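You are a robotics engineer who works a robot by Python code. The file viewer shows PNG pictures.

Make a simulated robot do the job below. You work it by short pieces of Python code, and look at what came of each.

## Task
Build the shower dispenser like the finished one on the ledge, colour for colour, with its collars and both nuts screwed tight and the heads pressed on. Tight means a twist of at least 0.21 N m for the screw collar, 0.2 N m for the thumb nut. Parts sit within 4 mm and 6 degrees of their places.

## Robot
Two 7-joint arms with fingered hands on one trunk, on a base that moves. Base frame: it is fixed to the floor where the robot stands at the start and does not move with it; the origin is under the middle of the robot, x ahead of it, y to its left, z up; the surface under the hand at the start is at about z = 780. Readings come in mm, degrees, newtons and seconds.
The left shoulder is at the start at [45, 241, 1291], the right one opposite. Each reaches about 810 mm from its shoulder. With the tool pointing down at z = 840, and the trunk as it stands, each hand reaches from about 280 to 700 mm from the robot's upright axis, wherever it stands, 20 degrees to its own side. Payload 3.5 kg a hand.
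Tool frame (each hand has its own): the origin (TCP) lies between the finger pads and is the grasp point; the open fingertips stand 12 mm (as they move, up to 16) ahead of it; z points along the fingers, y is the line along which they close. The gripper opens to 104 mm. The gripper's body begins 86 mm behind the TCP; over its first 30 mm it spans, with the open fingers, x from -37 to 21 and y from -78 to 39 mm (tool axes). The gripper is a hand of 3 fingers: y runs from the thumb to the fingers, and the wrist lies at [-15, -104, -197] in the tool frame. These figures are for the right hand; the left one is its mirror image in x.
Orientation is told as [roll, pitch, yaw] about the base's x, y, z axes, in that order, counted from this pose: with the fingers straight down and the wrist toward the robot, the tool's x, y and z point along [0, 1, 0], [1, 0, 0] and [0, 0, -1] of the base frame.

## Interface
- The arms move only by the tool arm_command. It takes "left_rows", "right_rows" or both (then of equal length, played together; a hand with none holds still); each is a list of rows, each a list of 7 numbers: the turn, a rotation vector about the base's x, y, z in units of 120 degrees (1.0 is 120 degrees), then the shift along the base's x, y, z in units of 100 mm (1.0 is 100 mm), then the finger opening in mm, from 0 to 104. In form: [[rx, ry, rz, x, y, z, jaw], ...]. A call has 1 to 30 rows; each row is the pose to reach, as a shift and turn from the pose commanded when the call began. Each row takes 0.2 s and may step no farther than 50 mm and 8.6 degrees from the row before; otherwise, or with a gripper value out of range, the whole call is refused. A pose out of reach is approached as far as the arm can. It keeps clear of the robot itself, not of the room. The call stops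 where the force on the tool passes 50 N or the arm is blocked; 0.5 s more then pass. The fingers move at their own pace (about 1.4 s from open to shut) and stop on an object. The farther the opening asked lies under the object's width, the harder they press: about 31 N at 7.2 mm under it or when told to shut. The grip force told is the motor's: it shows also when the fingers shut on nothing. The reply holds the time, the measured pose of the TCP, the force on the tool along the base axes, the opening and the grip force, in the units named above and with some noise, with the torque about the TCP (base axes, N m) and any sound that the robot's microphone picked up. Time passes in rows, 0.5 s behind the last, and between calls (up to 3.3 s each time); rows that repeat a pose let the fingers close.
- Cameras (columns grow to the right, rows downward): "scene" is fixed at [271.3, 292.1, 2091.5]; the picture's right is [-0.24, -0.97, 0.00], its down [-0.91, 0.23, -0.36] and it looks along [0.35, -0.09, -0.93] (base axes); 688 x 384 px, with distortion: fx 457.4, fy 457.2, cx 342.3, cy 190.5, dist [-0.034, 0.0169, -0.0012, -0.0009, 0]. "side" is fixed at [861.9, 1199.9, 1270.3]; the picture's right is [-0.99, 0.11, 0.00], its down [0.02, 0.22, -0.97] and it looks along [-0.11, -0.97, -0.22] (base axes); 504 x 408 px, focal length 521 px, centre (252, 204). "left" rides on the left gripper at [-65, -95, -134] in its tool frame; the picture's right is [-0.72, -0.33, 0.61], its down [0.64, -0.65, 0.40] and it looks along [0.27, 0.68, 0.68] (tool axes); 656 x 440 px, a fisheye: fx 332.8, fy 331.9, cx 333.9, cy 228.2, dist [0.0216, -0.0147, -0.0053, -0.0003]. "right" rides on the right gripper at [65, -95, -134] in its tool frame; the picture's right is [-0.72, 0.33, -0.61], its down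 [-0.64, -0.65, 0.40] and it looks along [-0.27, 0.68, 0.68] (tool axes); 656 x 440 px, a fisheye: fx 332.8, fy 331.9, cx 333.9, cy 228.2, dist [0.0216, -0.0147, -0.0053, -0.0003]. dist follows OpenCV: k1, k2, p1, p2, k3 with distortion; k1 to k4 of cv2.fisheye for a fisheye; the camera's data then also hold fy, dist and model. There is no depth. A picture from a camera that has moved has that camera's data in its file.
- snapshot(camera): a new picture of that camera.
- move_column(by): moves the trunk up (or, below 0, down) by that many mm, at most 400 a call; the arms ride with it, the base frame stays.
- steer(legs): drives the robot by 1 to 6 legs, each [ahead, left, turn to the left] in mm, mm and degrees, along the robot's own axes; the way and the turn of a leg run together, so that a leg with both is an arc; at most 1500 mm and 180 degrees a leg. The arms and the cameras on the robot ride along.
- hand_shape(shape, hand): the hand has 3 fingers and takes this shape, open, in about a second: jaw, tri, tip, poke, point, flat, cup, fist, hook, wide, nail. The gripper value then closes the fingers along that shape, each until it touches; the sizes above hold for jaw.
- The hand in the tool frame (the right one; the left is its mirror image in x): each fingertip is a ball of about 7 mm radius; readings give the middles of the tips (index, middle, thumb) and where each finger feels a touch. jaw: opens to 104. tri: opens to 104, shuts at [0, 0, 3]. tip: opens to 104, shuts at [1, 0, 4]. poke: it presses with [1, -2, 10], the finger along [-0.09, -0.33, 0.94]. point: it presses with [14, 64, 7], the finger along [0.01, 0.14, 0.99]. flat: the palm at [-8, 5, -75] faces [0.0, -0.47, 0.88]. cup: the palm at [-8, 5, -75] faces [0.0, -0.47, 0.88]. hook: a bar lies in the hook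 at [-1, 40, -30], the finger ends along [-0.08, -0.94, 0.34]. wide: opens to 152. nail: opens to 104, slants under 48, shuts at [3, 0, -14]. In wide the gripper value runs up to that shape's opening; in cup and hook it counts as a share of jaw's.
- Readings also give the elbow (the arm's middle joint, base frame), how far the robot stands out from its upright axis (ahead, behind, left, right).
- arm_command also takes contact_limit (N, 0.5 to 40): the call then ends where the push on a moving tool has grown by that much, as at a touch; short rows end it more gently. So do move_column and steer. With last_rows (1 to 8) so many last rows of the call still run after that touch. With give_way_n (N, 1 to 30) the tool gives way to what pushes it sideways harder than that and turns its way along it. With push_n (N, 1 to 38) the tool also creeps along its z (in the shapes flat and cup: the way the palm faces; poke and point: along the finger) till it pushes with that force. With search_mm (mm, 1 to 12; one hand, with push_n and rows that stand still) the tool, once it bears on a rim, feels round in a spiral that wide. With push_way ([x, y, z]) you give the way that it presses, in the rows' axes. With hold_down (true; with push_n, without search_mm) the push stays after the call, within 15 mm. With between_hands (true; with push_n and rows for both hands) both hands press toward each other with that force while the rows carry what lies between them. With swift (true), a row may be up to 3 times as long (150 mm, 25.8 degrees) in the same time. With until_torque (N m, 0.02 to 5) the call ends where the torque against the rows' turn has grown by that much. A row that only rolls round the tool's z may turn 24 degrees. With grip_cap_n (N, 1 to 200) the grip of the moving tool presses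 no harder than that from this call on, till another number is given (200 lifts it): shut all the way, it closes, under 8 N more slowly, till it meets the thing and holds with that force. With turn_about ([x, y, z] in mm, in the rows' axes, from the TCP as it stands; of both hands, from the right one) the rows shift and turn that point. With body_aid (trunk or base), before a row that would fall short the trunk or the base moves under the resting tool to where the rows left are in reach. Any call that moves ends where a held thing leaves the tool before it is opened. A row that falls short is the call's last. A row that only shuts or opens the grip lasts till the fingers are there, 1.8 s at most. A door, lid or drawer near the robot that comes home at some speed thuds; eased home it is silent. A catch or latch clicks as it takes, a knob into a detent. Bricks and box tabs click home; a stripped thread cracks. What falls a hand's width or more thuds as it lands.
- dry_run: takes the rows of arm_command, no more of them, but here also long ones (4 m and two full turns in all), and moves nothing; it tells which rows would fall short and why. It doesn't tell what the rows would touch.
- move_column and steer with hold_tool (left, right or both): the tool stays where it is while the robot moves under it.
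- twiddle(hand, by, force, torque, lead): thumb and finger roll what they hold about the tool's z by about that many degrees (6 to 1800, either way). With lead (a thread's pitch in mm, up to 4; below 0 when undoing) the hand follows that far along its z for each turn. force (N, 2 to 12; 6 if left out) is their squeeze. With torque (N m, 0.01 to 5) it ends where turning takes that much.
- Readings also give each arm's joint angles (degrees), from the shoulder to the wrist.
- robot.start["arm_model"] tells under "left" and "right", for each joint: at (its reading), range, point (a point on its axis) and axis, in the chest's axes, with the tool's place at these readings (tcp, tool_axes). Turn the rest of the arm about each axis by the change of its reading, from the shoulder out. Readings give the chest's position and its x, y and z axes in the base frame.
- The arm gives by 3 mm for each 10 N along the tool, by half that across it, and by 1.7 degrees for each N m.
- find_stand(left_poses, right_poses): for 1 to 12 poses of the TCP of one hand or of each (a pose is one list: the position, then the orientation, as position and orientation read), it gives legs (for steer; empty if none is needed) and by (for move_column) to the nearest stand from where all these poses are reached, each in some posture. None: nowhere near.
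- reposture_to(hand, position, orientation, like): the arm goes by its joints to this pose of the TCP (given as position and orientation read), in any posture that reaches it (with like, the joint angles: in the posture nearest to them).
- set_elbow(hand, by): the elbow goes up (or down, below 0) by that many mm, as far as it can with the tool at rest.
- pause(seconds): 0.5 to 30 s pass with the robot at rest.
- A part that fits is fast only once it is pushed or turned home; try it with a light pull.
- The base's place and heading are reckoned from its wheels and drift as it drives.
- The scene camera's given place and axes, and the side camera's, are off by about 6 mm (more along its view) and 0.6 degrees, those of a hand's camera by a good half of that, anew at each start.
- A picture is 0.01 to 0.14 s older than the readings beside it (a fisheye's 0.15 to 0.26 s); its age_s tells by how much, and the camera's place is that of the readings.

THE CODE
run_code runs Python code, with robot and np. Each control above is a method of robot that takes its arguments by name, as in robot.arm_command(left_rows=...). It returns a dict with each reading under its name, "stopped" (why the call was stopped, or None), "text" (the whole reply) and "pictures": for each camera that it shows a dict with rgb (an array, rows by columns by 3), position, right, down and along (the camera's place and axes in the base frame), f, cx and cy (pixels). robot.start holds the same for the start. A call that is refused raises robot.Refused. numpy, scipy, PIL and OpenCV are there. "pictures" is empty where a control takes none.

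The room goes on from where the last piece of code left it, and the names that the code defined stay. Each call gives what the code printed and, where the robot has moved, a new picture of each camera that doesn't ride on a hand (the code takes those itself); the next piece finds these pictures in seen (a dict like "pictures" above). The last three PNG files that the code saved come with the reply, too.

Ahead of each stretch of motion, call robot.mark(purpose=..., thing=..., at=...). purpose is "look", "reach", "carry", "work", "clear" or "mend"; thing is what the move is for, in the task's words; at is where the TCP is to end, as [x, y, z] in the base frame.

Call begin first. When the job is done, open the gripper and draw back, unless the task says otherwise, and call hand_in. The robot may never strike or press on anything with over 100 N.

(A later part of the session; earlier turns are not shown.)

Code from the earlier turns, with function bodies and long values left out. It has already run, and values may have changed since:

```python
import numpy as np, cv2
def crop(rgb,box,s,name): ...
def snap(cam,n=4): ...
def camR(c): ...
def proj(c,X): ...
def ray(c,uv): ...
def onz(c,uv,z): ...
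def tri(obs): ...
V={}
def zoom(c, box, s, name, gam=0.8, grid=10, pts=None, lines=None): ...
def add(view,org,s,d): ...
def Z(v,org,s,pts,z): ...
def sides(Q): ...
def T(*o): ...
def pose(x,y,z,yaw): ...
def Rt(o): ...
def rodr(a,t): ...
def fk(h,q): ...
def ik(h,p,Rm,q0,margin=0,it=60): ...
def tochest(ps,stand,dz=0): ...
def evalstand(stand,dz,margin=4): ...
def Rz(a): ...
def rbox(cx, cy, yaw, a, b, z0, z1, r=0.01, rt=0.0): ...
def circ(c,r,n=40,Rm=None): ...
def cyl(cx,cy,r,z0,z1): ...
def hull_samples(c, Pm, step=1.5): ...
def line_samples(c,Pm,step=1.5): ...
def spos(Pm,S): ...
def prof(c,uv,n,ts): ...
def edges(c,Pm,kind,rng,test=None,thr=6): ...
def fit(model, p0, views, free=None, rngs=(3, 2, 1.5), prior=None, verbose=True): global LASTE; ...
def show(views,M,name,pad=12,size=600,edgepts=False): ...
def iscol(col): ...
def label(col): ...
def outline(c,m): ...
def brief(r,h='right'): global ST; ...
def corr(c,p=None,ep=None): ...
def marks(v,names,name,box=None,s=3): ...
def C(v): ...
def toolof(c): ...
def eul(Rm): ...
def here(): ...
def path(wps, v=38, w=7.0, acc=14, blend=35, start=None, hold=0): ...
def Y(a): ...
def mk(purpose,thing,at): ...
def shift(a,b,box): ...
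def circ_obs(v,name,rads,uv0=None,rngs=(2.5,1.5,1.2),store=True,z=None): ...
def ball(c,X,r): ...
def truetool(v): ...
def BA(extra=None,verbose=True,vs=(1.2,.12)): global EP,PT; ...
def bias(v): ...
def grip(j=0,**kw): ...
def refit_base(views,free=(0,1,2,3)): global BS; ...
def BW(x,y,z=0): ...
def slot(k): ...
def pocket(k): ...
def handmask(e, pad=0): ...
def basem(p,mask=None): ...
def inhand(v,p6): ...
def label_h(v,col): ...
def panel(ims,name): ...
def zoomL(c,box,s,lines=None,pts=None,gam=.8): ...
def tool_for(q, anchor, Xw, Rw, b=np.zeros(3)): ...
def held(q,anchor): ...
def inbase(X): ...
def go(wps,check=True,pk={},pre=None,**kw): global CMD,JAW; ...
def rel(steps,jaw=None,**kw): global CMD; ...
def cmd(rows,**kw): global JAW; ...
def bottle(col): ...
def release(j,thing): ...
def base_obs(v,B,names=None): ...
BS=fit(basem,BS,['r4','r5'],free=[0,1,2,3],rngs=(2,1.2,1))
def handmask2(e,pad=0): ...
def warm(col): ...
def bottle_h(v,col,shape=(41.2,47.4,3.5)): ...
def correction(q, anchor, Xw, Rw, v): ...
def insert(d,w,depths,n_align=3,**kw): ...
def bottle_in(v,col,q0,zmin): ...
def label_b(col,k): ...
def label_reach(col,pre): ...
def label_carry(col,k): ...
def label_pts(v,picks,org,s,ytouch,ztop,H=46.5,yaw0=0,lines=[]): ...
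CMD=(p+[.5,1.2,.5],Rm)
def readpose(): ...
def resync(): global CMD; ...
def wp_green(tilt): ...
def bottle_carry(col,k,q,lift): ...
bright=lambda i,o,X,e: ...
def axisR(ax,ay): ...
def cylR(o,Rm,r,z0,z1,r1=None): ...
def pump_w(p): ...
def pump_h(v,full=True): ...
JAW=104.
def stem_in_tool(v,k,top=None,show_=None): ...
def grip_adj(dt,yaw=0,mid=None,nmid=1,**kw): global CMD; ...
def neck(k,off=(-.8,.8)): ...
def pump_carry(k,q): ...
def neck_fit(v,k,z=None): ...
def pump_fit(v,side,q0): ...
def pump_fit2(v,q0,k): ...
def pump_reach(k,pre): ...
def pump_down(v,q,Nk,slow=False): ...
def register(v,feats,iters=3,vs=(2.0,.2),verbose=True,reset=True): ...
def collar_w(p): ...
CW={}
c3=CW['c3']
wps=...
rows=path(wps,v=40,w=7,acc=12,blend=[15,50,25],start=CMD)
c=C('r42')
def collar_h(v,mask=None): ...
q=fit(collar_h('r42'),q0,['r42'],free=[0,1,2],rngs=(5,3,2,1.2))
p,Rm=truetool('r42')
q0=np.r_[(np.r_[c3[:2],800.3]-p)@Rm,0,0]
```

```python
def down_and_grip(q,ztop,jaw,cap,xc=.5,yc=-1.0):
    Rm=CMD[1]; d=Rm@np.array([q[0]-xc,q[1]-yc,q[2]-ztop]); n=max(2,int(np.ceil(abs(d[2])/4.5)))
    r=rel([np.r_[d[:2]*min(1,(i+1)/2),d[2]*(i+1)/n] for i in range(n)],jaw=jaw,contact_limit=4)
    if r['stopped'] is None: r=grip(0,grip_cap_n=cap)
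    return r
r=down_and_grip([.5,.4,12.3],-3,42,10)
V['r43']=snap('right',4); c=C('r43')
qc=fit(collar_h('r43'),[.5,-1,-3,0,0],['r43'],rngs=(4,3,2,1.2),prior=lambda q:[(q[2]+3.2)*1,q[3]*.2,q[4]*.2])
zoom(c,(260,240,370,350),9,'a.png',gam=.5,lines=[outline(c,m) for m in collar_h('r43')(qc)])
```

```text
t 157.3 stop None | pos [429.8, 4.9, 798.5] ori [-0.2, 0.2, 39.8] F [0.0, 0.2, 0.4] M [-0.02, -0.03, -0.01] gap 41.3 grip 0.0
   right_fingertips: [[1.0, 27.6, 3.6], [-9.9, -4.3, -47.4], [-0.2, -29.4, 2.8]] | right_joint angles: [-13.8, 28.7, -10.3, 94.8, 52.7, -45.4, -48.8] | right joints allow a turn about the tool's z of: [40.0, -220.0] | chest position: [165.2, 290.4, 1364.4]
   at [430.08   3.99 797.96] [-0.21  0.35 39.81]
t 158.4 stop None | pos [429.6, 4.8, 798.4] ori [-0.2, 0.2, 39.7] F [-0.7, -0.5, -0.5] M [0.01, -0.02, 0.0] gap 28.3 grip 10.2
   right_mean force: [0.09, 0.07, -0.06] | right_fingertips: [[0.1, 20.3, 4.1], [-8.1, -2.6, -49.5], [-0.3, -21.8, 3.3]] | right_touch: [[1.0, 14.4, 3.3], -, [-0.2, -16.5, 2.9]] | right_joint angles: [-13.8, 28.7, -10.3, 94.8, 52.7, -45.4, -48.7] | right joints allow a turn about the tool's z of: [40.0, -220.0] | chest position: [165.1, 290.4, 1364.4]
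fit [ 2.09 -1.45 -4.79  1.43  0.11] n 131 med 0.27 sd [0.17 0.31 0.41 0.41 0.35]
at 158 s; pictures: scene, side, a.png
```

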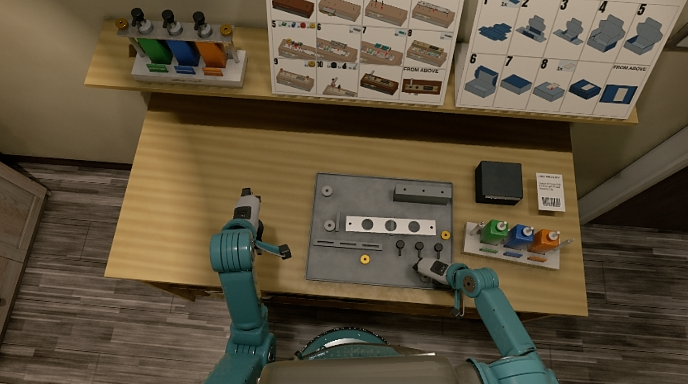

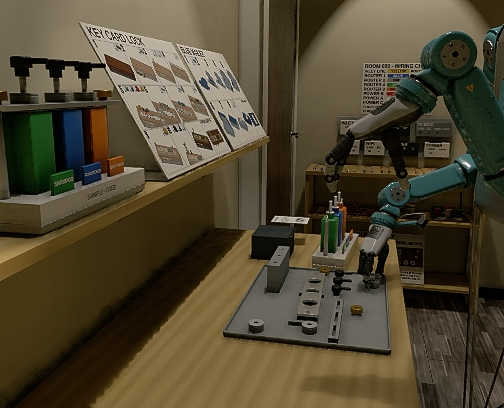

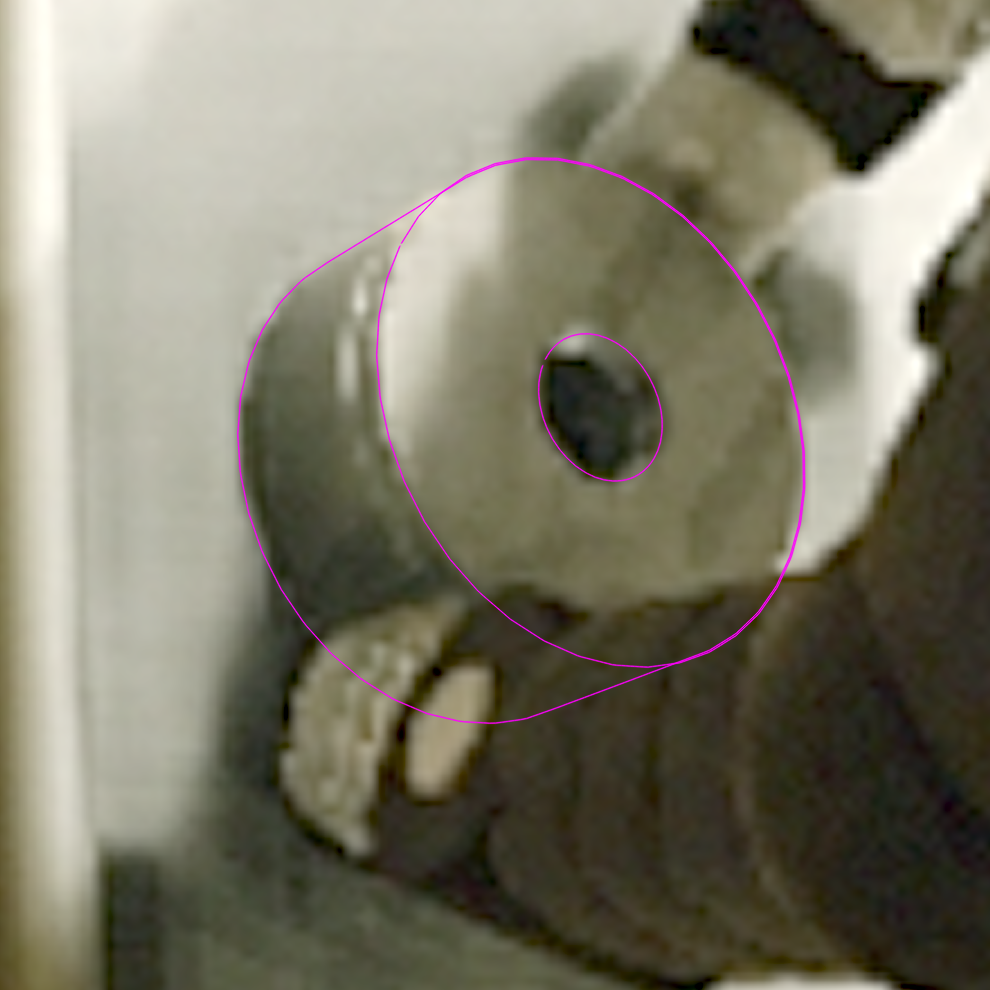

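```python
qc=np.r_[1.8,-1.1,-4.2,1.2,0,0]
def stemtop(k): return neck(k,(.3,0))+[0,0,32.5]
def collar_carry(k,q,lift):
    tp,tR=tool_for(q,[0,0,15.3],stemtop(k)+[0,0,5],Y(-25)); mk('carry','screw collar',tp-[0,0,46])
    return go(lift+[(tp+[0,4,24],tR,0),(tp,tR,0)],pk=dict(v=40,w=7,acc=10,blend=[20]+[50]*(len(lift)-1)+[20],hold=3))
p,Rm=CMD
collar_carry(0,qc,[(p+[0,0,50],Rm,0),(np.array([455,-80,985.]),Y(0),0)])
V['r44']=snap('right',5); V['s44']=snap('side',6); c=C('r44')
B=fit(basem,BS,['r44'],free=[0,1,2,3],rngs=(3,2,1.2,1))
q=np.r_[fit(collar_h('r44'),qc[:5],['r44'],rngs=(4,3,2,1.2),prior=lambda q:[(q[2]+4.2)*1.5,q[3]*.2,q[4]*.2]),0]
zoom(c,(200,240,370,370),7,'a.png',gam=.7,lines=[outline(c,m) for m in collar_h('r44')(q[:5])]+[outline(c,m) for m in pump_w([*stemtop(0)[:2],B[3]+144.5,0,0,4,30.5,11,6.9])[:2]])
zoom(c,(200,240,370,370),7,'b.png',gam=.7)
```

```text
t 162.3 stop None | pos [490.7, -205.3, 975.3] ori [-0.1, -0.9, -24.8] F [0.1, 0.4, 0.0] M [0.01, 0.01, 0.0] gap 26.2 grip 10.0
   right_mean force: [-0.04, -0.08, 0.08] | right_fingertips: [[0.1, 20.3, 4.1], [-8.3, -3.0, -58.8], [0.5, -20.7, 3.1]] | right_touch: [[0.8, 15.9, 4.5], -, [1.1, -16.0, 2.9]] | right_joint angles: [-6.8, 25.9, 21.8, 111.8, 22.8, -72.9, 9.5] | right joints allow a turn about the tool's z of: [210.0, -200.0] | chest position: [165.0, 290.4, 1365.2]
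   at [ 490.9 -206.7  974.1] [ -0.11  -0.94 -24.89] err [ 1.25 -1.46 -1.62] 18 rows
fit [ 460.36 -264.58  -25.02  815.04   68.16   44.19   50.19  -42.04    6.07   47.09  -10.92   90.34  270.59  119.12] n 535 med 0.15 sd [0.05 0.04 0.03 0.17]
fit [ 2.74 -0.85 -5.26  0.99  0.72] n 154 med 0.19 sd [0.17 0.3  0.4  0.38 0.29]
at 162 s; pictures: scene, side, a.png, b.png
```

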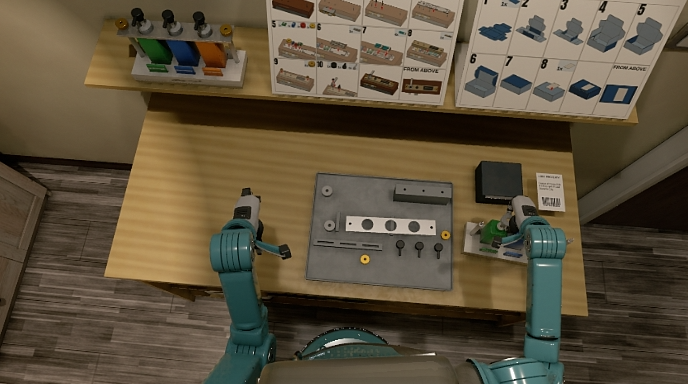

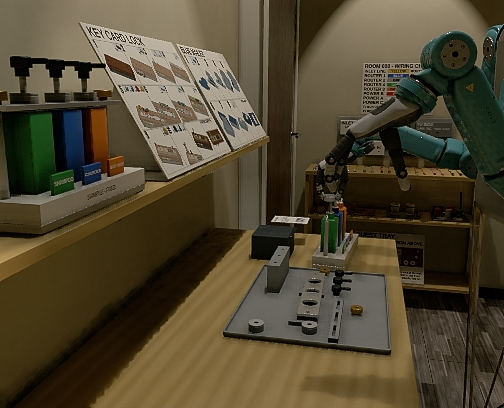

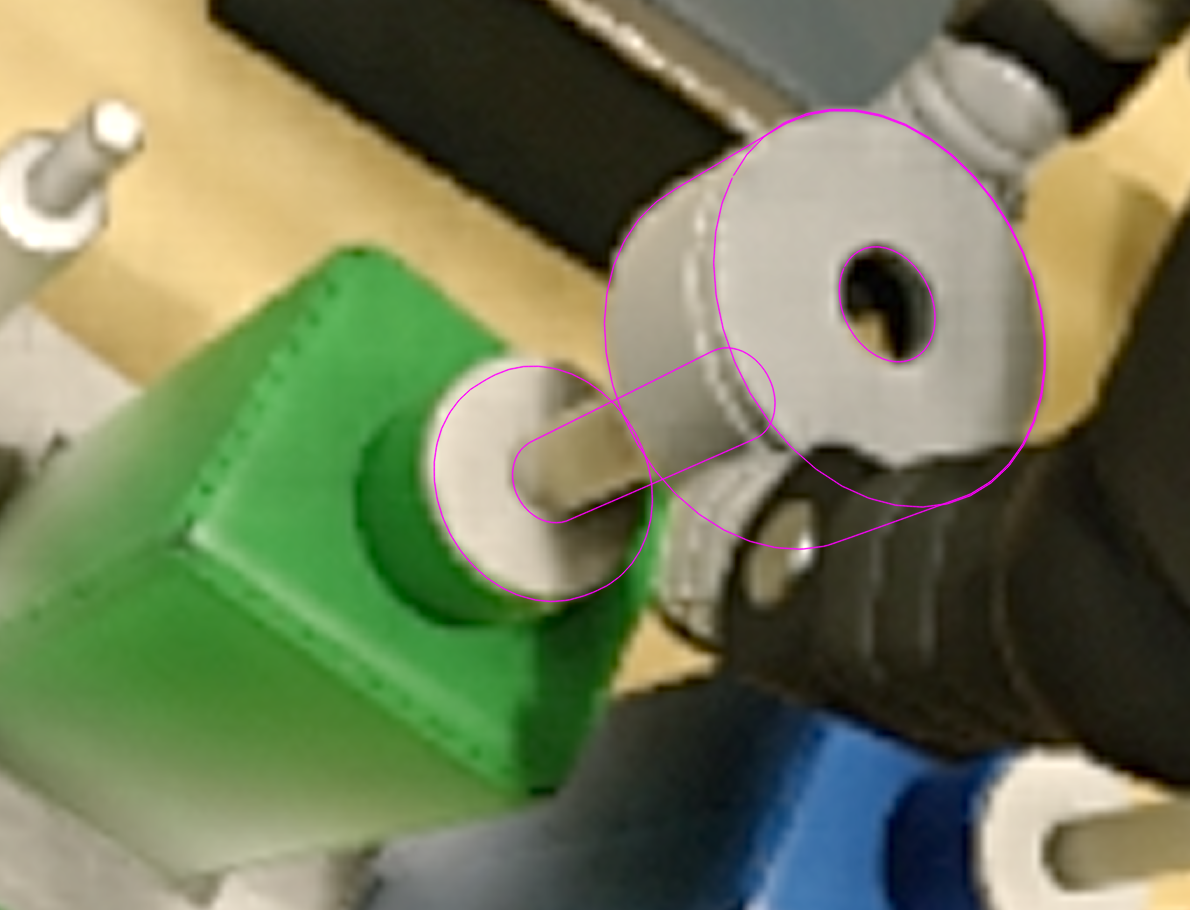

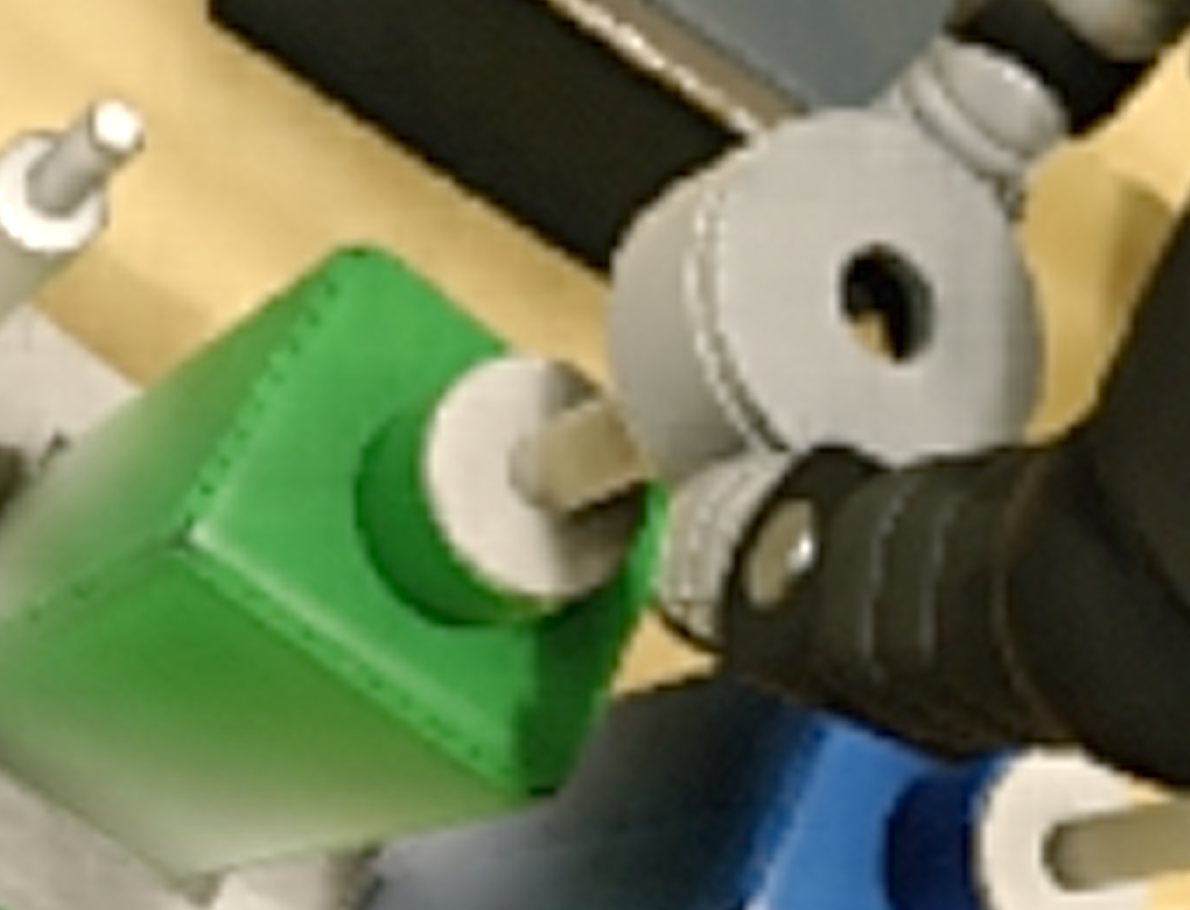

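```python
def stem_fit(v,k,B,covered):
    c=C(v); zt=B[3]+144.5; X=stemtop(k)
    poly=proj(c,outline(c,covered)).astype(np.float32)
    cov=lambda e:np.array([cv2.pointPolygonTest(poly,(float(a),float(b)),True)>-2.5 for a,b in e])|handmask2(e,2)
    def m(p):
        o=np.array([p[0],p[1],zt]); Rm=np.eye(3)
        return [(cylR(o,Rm,p[2],0,-30.5),'hull',lambda i,o_,X,e:~cov(e)&(X[:,2]>zt-28)),(cylR(o,Rm,p[3],-30.5,-32.5),'hull',lambda i,o_,X,e:~cov(e))]
    p=fit(m,[X[0],X[1],4,11],[v],rngs=(4,3,2,1.2),prior=lambda p:[(p[2]-4)*3,(p[3]-11.1)*3]); return np.r_[p[:2],zt],m(p)
q=np.r_[fit(collar_h('r44'),[2.4,-.4,-4.6,1,.5],['r44'],free=[0,1,3,4],rngs=(2,1.2),prior=lambda q:[q[3]*.2,q[4]*.2]),0]
St,Ms=stem_fit('r44',0,B,collar_h('r44')(q[:5])[2])
o,Rm=inhand('r44',q); print('hole vs stem top',o-St,eul(Rm))
zoom(c,(220,240,370,350),7,'a.png',gam=.7,lines=[outline(c,m) for m in collar_h('r44')(q[:5])+Ms])
```

```text
fit [ 2.47 -0.35 -4.6   0.58  0.68] n 151 med 0.18 sd [0.05 0.05 0.33 0.3 ]
fit [ 490.01 -202.5     4.09   11.2 ] n 67 med 0.12 sd [0.06 0.08 0.07 0.06]
hole vs stem top [ 1.55 -1.77 19.16] [  0.58  -0.37 -24.89]
at 162 s; pictures: a.png
```

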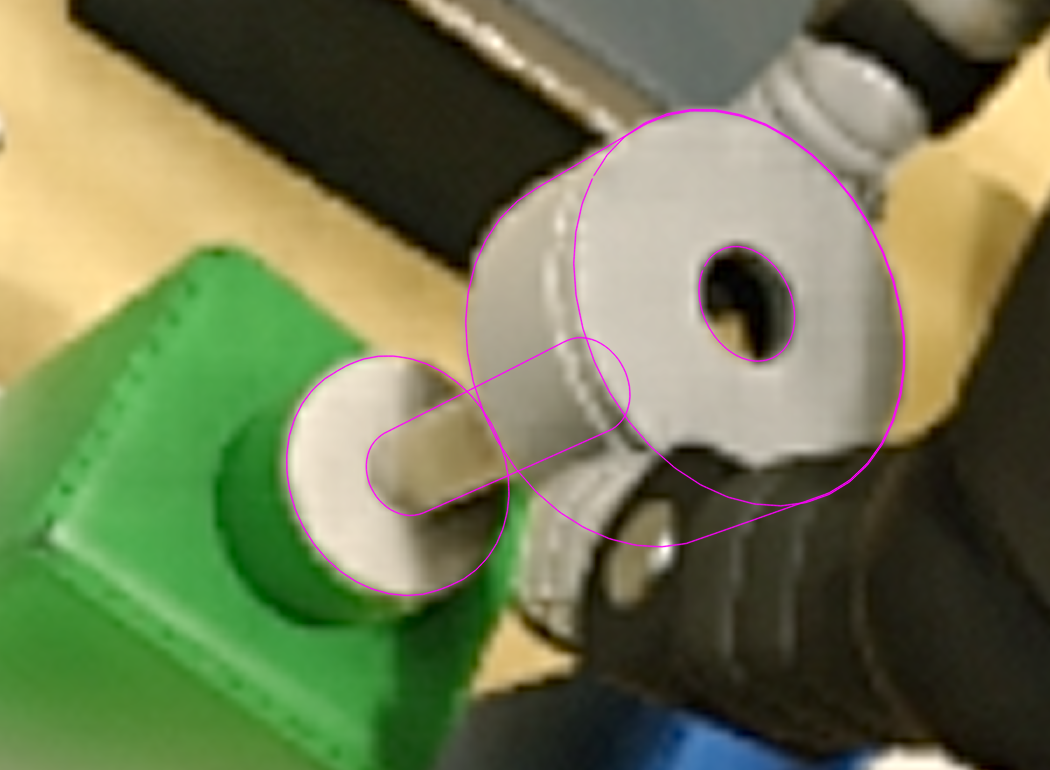

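```python
e=o-St; z0=here()[0][2]
r=rel([[-e[0]*f,-e[1]*f,-z] for f,z in zip([.7]+[1]*20,(3,7,12,15.5,17.5,19.5,22,26,30,34,37,40,42,44,46,48))],contact_limit=2)
print('went down',z0-here()[0][2])
V['r45']=snap('right',4); V['s45']=snap('side',6); c=C('r45')
zoom(c,(220,220,400,380),6,'a.png',gam=.7,lines=[outline(c,m) for m in collar_h('r45')(q[:5])])
```

```text
t 165.7 stop stopped in row 14 (right hand): the force on the tool changed by as much as was asked; the commanded pose now lies on the row's line, as far along as the tool got | pos [489.4, -202.7, 933.9] ori [-0.1, -0.9, -24.8] F [0.4, -0.7, 1.8] M [0.01, -0.01, -0.02] gap 26.4 grip 10.3
   right_fingertips: [[0.1, 20.3, 4.1], [-8.3, -3.0, -58.8], [1.3, -21.7, 2.7]] | right_touch: [[1.5, 16.1, 4.0], -, [1.1, -14.8, 3.5]] | right_joint angles: [-8.1, 23.5, 20.1, 106.7, 20.9, -65.7, 8.2] | right joints allow a turn about the tool's z of: [200.0, -190.0] | chest position: [164.9, 290.5, 1365.2]
   at [ 488.48 -204.33  933.6 ] [ -0.22  -0.87 -24.86]
went down 40.49943236078502
at 166 s; pictures: scene, side, a.png
```

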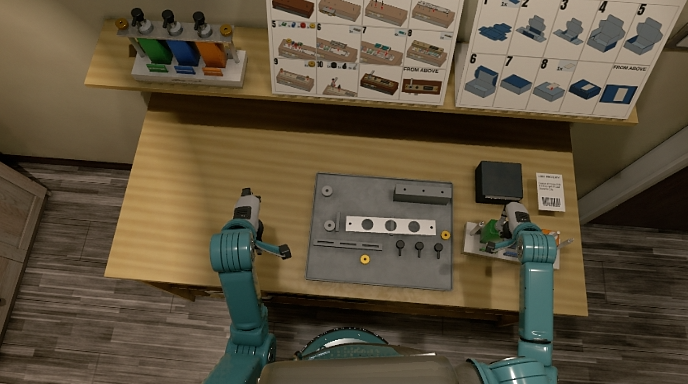

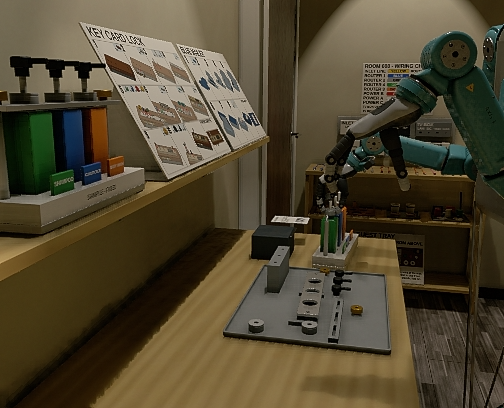

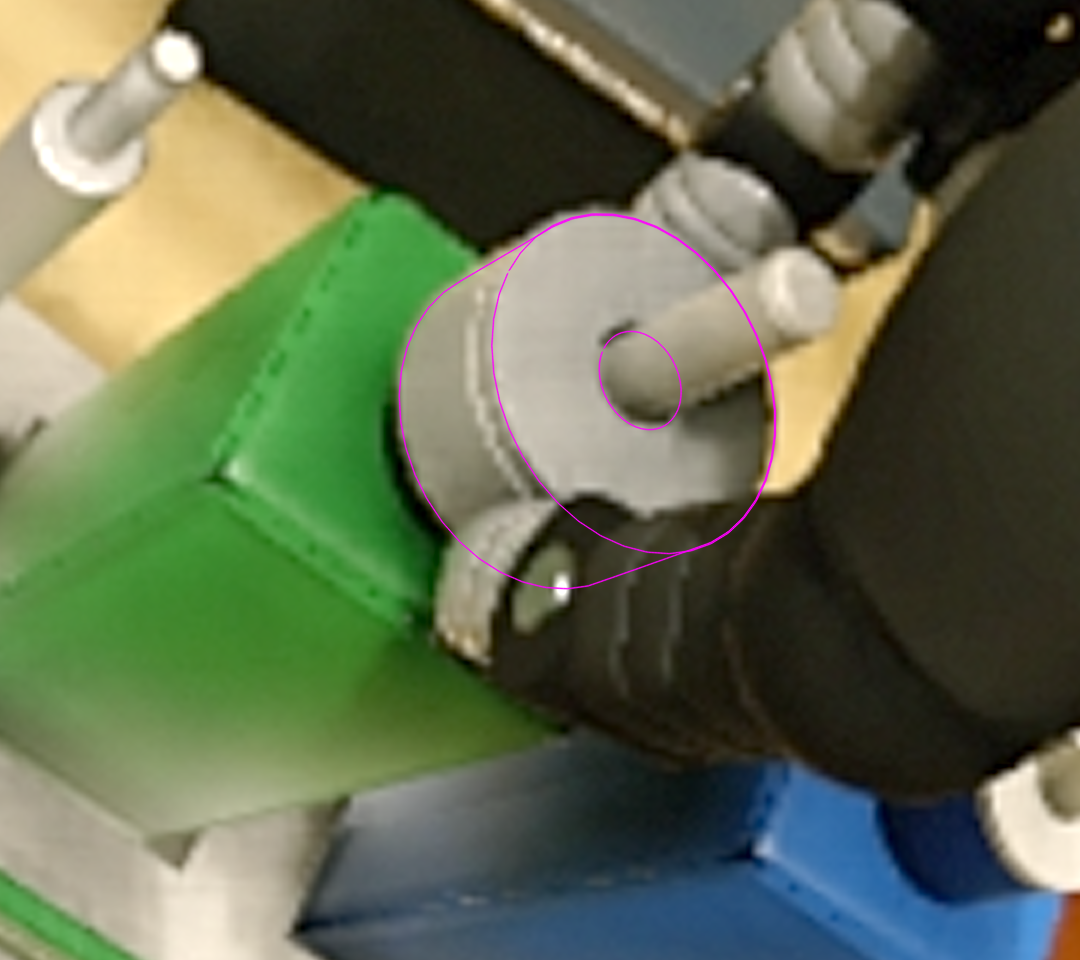

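```python
def twid(**kw):
    global CMD,JAW
    r=robot.twiddle(hand='right',**kw); brief(r); CMD=None; JAW=r['right_finger_gap']
    extra=[l for l in r['text'].split('\n') if not any(l.startswith(k) for k in ['time','left_','right_position','right_orientation','right_force:','right_moment:','right_finger_gap','right_gripper_force','right_shape','trunk travel','robot x','stands out','chest','right_elbow'])]
    print('   '+' | '.join(extra)); return r
def collar_state(v,k,q0=None):
    c=C(v); B=fit(basem,BS,[v],free=[0,1,2,3],rngs=(3,2,1.2,1),verbose=False); p,Rm=truetool(v)
    W=lambda x,y:Rz(B[2])@np.array([x,y,0.])+[B[0],B[1],0]
    cen=W(0,(1-k)*B[4]); best=None
    def cov(e,o):
        poly=proj(c,outline(c,(cylR(np.r_[o[:2],B[3]+144.5],np.eye(3),4,0,o[2]-B[3]-144.5),'hull',None))).astype(np.float32)
        return np.array([cv2.pointPolygonTest(poly,(float(a),float(b)),True)>-1.5 for a,b in e])|handmask2(e,1)
    def m(p):
        o=np.array(p[:3]); t=lambda i,o_,X,e:~cov(e,o)
        top=np.r_[p[:2],B[3]+144.5]
        return [(circ(o,15.9),'line',t),(cyl(o[0],o[1],15.8,o[2]-15.3,o[2]),'hull',lambda i,o_,X,e:t(i,o_,X,e)&(X[:,2]<o[2]-3)),(cylR(top,np.eye(3),4,0,o[2]-top[2]),'hull',lambda i,o_,X,e:~handmask2(e,1)&(X[:,2]>o[2]+3))]
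    for z in ([B[3]+a for a in (115,118,121,124)] if q0 is None else [q0]):
        f=fit(m,[cen[0],cen[1],z],[v],rngs=(3,2,1.2),verbose=False); n=sum(len(e[2][0]) for e in LASTE)
        if best is None or n>best[0]: best=(n,f)
    f=best[1]; print('base',B[:4],'collar top over base %.1f'%(f[2]-B[3]),'off',Rz(B[2]).T@(f-cen)*[1,1,0],'in tool',(f-p)@Rm,'n',best[0])
    zoom(c,(220,220,400,380),6,'a.png',gam=.7,lines=[outline(c,x) for x in m(f)]); return (f-p)@Rm
collar_state('r45',0)
mk('work','screw collar',here()[0]-[0,0,3])
r=twid(by=360,force=6,torque=0.15,lead=3)
V['r46']=snap('right',4); qt=collar_state('r46',0)
```

```text
base [ 459.65 -265.14  -24.96  814.64] collar top over base 123.3 off [0.45 1.89 0.  ] in tool [ 2.74  0.04 -4.37] n 149
t 186.2 stop None | pos [490.1, -203.1, 931.0] ori [-0.1, -0.9, -24.8] F [0.0, -0.5, -0.2] M [-0.01, -0.04, 0.01] gap 32.6 grip 0.0
   right_fingertips: [[8.4, 23.0, 4.1], [-7.6, -3.1, -51.1], [-5.9, -23.6, 3.2]] | right_joint angles: [-8.1, 23.3, 20.0, 106.2, 20.6, -65.2, 8.1] | fingers rolled: 360.0 | strokes: 10
base [ 460.78 -265.87  -25.05  815.43] collar top over base 121.8 off [-2.89  0.99  0.  ] in tool [ 1.53 -3.17 -5.79] n 144
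at 186 s; pictures: scene, side, a.png
```

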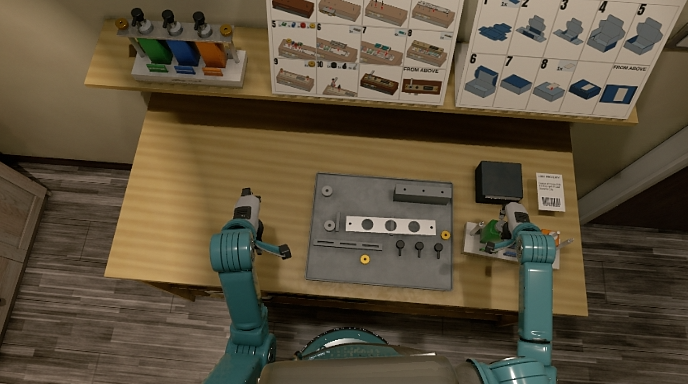

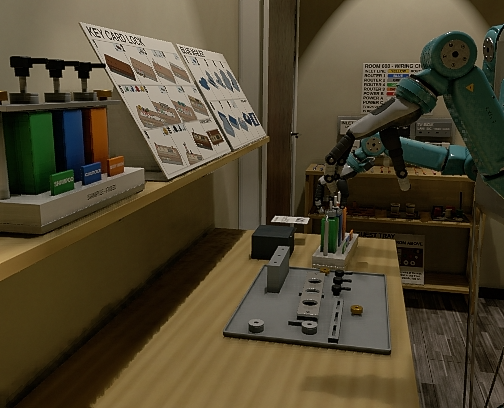

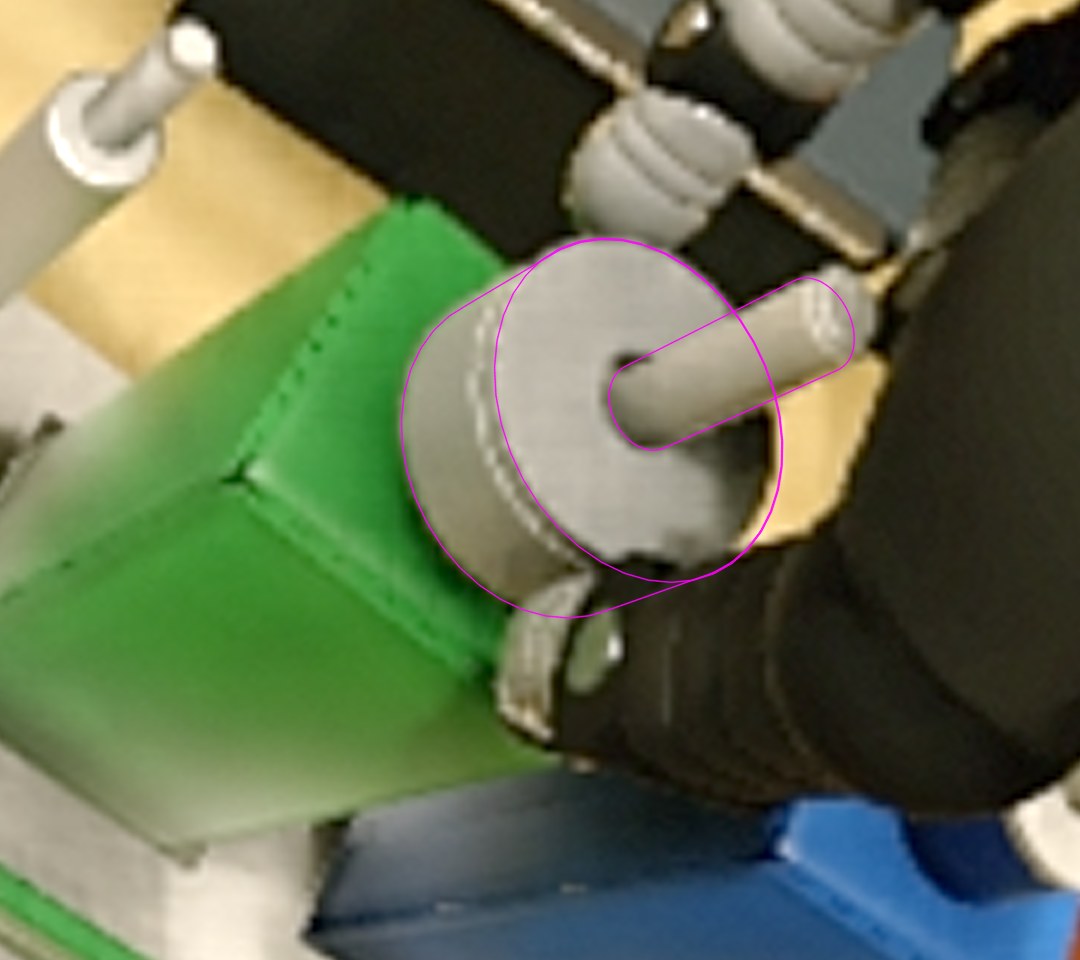

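```python
def collar_state(v,k,q0=None,name='a.png'):
    c=C(v); B=fit(basem,BS,[v],free=[0,1,2,3],rngs=(3,2,1.2,1),verbose=False); p,Rm=truetool(v)
    W=lambda x,y:Rz(B[2])@np.array([x,y,0.])+[B[0],B[1],0]
    cen=W(0,(1-k)*B[4]); best=None; zt=B[3]+144.5
    def cov(e,o):
        poly=proj(c,outline(c,(cylR(np.r_[o[:2],zt],np.eye(3),4,0,o[2]-zt),'hull',None))).astype(np.float32)
        return np.array([cv2.pointPolygonTest(poly,(float(a),float(b)),True)>-1.5 for a,b in e])|handmask2(e,1)
    def m(p):
        o=np.array(p[:3]); t=lambda i,o_,X,e:~cov(e,o); top=np.r_[p[:2],zt]
        return [(circ(o,15.8),'line',t),(cyl(o[0],o[1],15.7,o[2]-15.3,o[2]),'hull',lambda i,o_,X,e:t(i,o_,X,e)&(X[:,2]<o[2]-3)),(cylR(top,np.eye(3),4,0,o[2]-top[2]),'hull',lambda i,o_,X,e:~handmask2(e,-1)&(X[:,2]>o[2]+3))]
    for z in ([B[3]+a for a in (114,116,118,120,122,124)] if q0 is None else [q0]):
        f=fit(m,[cen[0],cen[1],z],[v],free=[0,1],rngs=(4,3,2),verbose=False); f=fit(m,f,[v],rngs=(2,1.2),verbose=False,prior=lambda q:np.r_[(q[:2]-cen[:2])*.7])
        sc=sum(np.exp(-(((proj(c,spos(m(f)[i][0],S)[0])-e)*n).sum(1)/.5)**2).sum()*(3 if i==2 else 1) for c_,i,(S,e,n) in LASTE)
        if best is None or sc>best[0]: best=(sc,f)
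    f=best[1]; print('base',B[:4],'collar top over base %.1f'%(f[2]-B[3]),'off',Rz(B[2]).T@(f-cen)*[1,1,0],'in tool',(f-p)@Rm,'score %.0f'%best[0])
    zoom(c,(220,220,400,380),6,name,gam=.7,lines=[outline(c,x) for x in m(f)]); return (f-p)@Rm
collar_state('r45',0,name='b.png'); qt=collar_state('r46',0)
```

```text
base [ 459.65 -265.14  -24.96  814.64] collar top over base 124.4 off [-0.38  2.38  0.  ] in tool [ 3.22 -0.76 -5.5 ] score 166
base [ 460.78 -265.87  -25.05  815.43] collar top over base 118.7 off [-1.07 -0.48  0.  ] in tool [ 0.07 -1.42 -2.57] score 149
at 186 s; pictures: b.png, a.png
```

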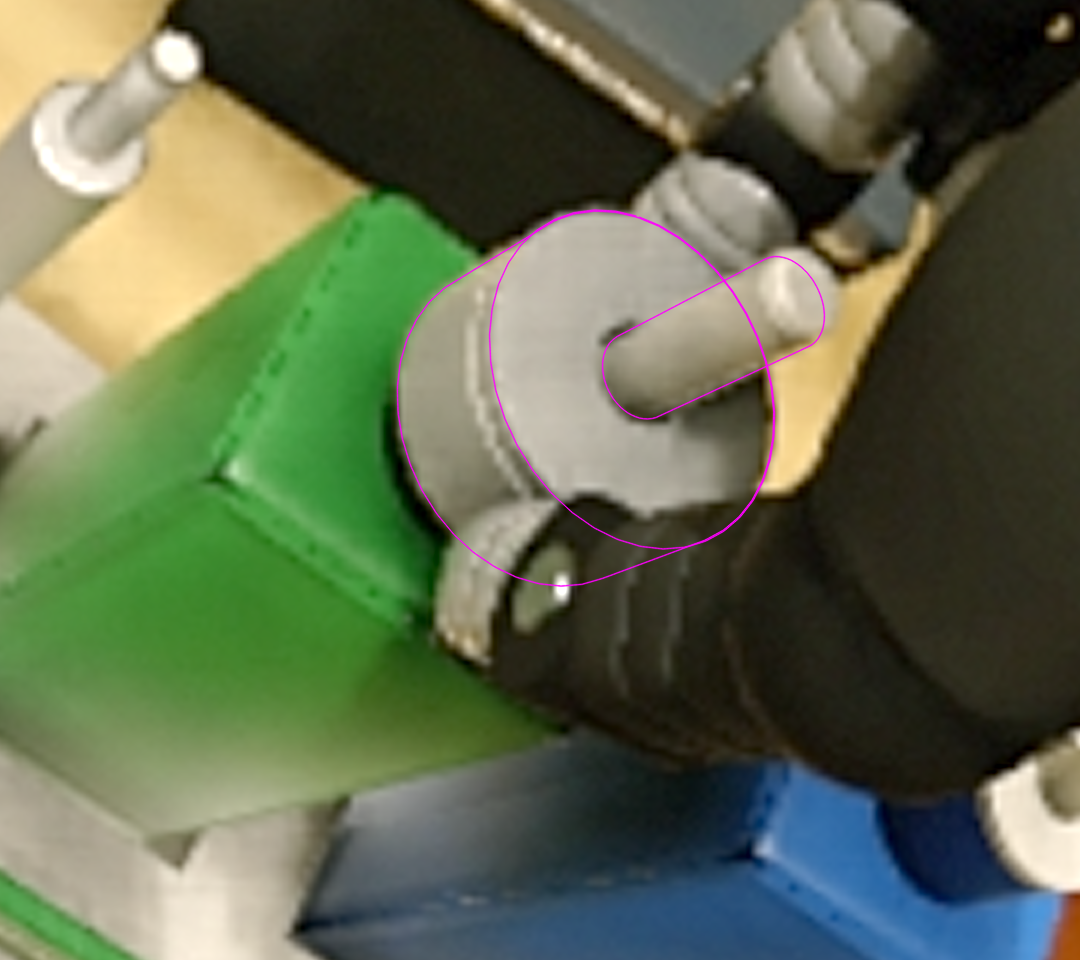

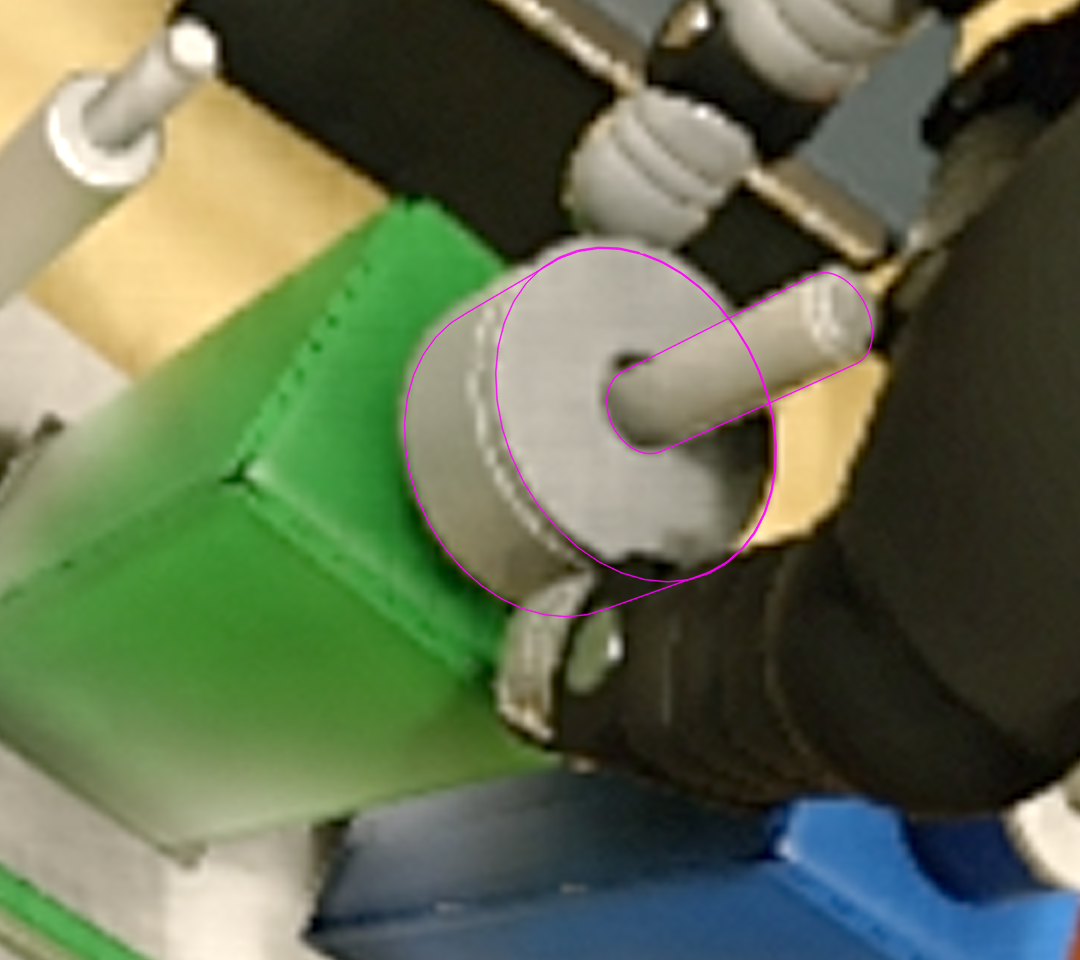

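```python
mk('work','screw collar',here()[0]-[0,0,3])
r=cmd([[0.,0,0,0,0,0,29.]],grip_cap_n=200)
r=twid(by=720,force=8,torque=0.30,lead=3.2)
V['r47']=snap('right',4); qt=collar_state('r47',0)
```

```text
t 187.1 stop None | pos [490.0, -203.0, 930.9] ori [-0.1, -0.9, -24.8] F [-0.5, -0.2, -0.3] M [0.0, -0.02, -0.01] gap 31.0 grip 8.0
   right_mean force: [0.03, 0.01, -0.04] | right_fingertips: [[0.3, 22.3, 4.2], [-8.2, -4.0, -48.5], [-0.1, -21.6, 3.2]] | right_touch: [[0.3, 17.5, 3.4], -, [-0.3, -14.1, 2.9]] | right_joint angles: [-8.1, 23.3, 20.0, 106.2, 20.7, -65.2, 8.1] | right joints allow a turn about the tool's z of: [200.0, -190.0] | chest position: [165.0, 290.4, 1365.2]
t 228.9 stop None | pos [491.0, -203.6, 925.5] ori [-0.1, -0.8, -25.2] F [0.3, 0.7, 0.2] M [0.0, -0.01, 0.0] gap 32.7 grip 0.1
   right_fingertips: [[9.7, 24.2, 4.0], [-9.2, -0.8, -40.4], [-10.4, -22.3, 3.3]] | right_joint angles: [-8.1, 22.9, 19.7, 105.1, 20.2, -64.1, 8.2] | fingers rolled: 718.0 | strokes: 21
base [ 460.15 -264.37  -25.15  815.11] collar top over base 119.4 off [-1.92  1.46  0.  ] in tool [ 2.09 -2.42 -9.65] score 147
at 229 s; pictures: scene, side, a.png
```

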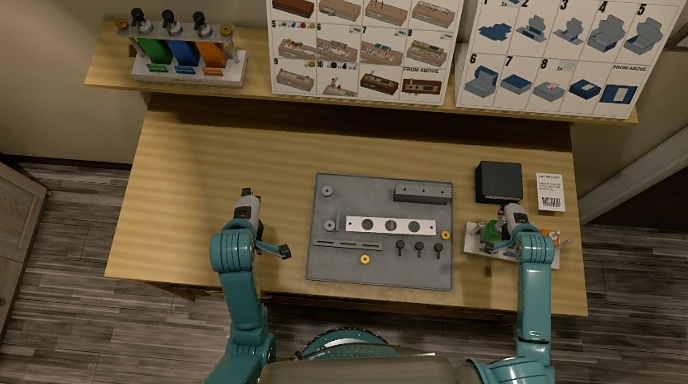

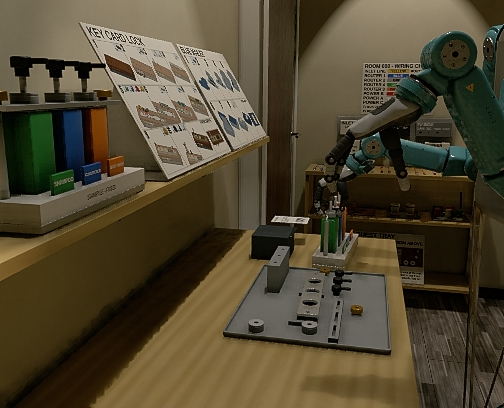

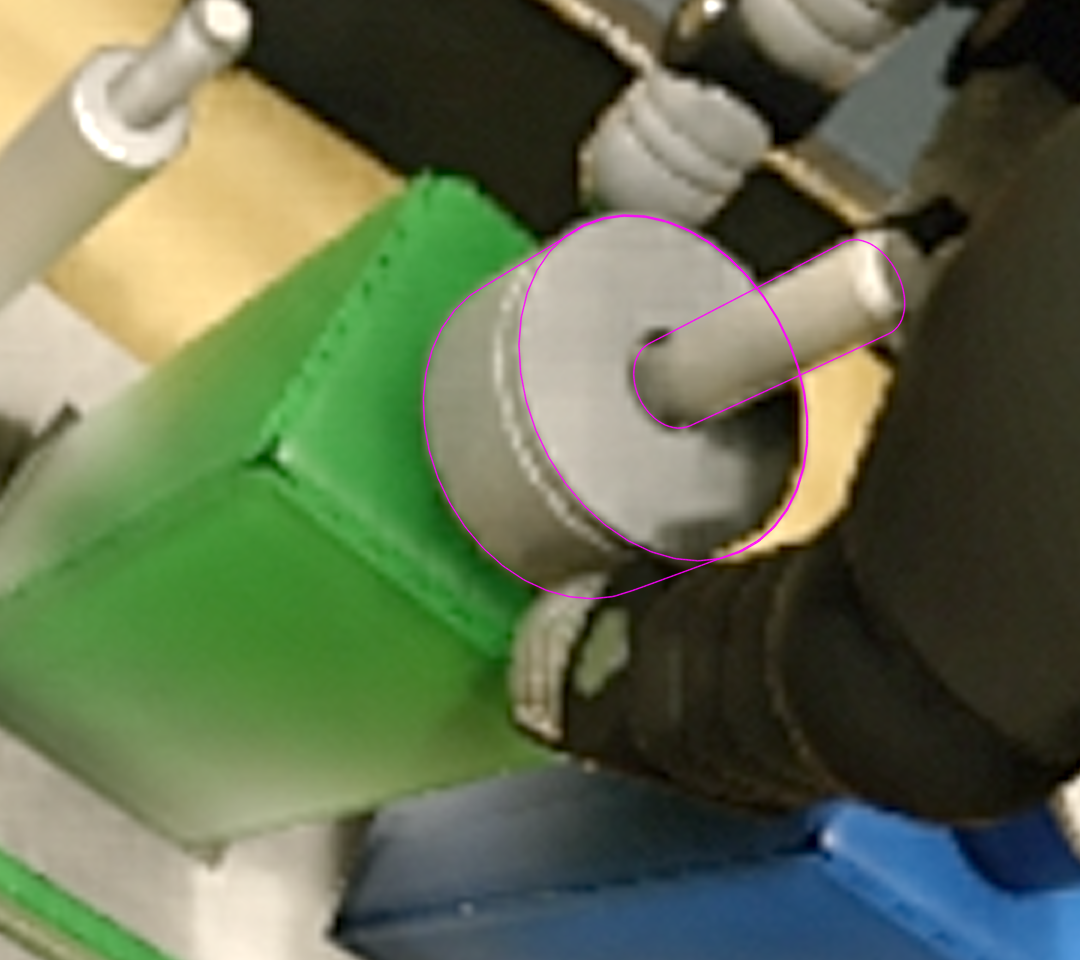

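```python
def collar_gauge(v,top_px):
    c=C(v); B=fit(basem,BS,[v],free=[0,1,2,3],rngs=(3,2,1.2,1),verbose=False); zt=B[3]+144.3
    S=onz(c,top_px,zt)[0]
    def m(p):
        o=np.array(p[:3]); poly=proj(c,outline(c,(cylR(np.r_[S[:2],zt],np.eye(3),4,0,o[2]-zt),'hull',None))).astype(np.float32)
        t=lambda i,o_,X,e:~(np.array([cv2.pointPolygonTest(poly,(float(a),float(b)),True)>-1.5 for a,b in e])|handmask2(e,1))
        return [(cyl(o[0],o[1],p[3],o[2]-15.3,o[2]),'hull',t)]
    best=None
    for z in (115,118,121,124):
        f=fit(m,[S[0],S[1],B[3]+z,15.8],[v],rngs=(4,3,2,1.2),verbose=False,prior=lambda q:np.r_[(q[:2]-S[:2])*8,(q[3]-15.8)*5]); n=sum(len(e[2][0]) for e in LASTE)
        if best is None or n>best[0]: best=(n,f)
    f=best[1]; p,Rm=truetool(v); print(v,'collar top over base %.1f'%(f[2]-B[3]),'r %.2f'%f[3],'vs stem',f[:2]-S[:2],'in tool',(f[:3]-p)@Rm,best[0])
    return zoom(c,(270,240,390,340),5,None,gam=.7,lines=[outline(c,x) for x in m(f)]+[circ(f[:3],4.7),circ(S,4)]),(f[:3]-p)@Rm
ims=[collar_gauge(v,np.array([220,220])+np.array(u)/6)[0] for v,u in [('r45',(799,291)),('r46',(838,307)),('r47',(890,273))]]
panel(ims,'a.png')
# the sample, from the side and left cameras
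print('sample'); zoom(V['l10'],(40,0,200,160),7,'b.png'); zoom(V['l26'],(0,0,200,200),6,'c.png')
```

```text
r45 collar top over base 122.4 r 16.06 vs stem [-0.49 -0.  ] in tool [ 2.25  0.7  -3.4 ] 79
r46 collar top over base 117.8 r 16.16 vs stem [-0.02 -0.01] in tool [ 0.1  -0.13 -1.71] 77
r47 collar top over base 115.5 r 16.19 vs stem [-0.01 -0.  ] in tool [ 0.36  0.52 -5.71] 79
sample
at 229 s; pictures: a.png, b.png, c.png
```

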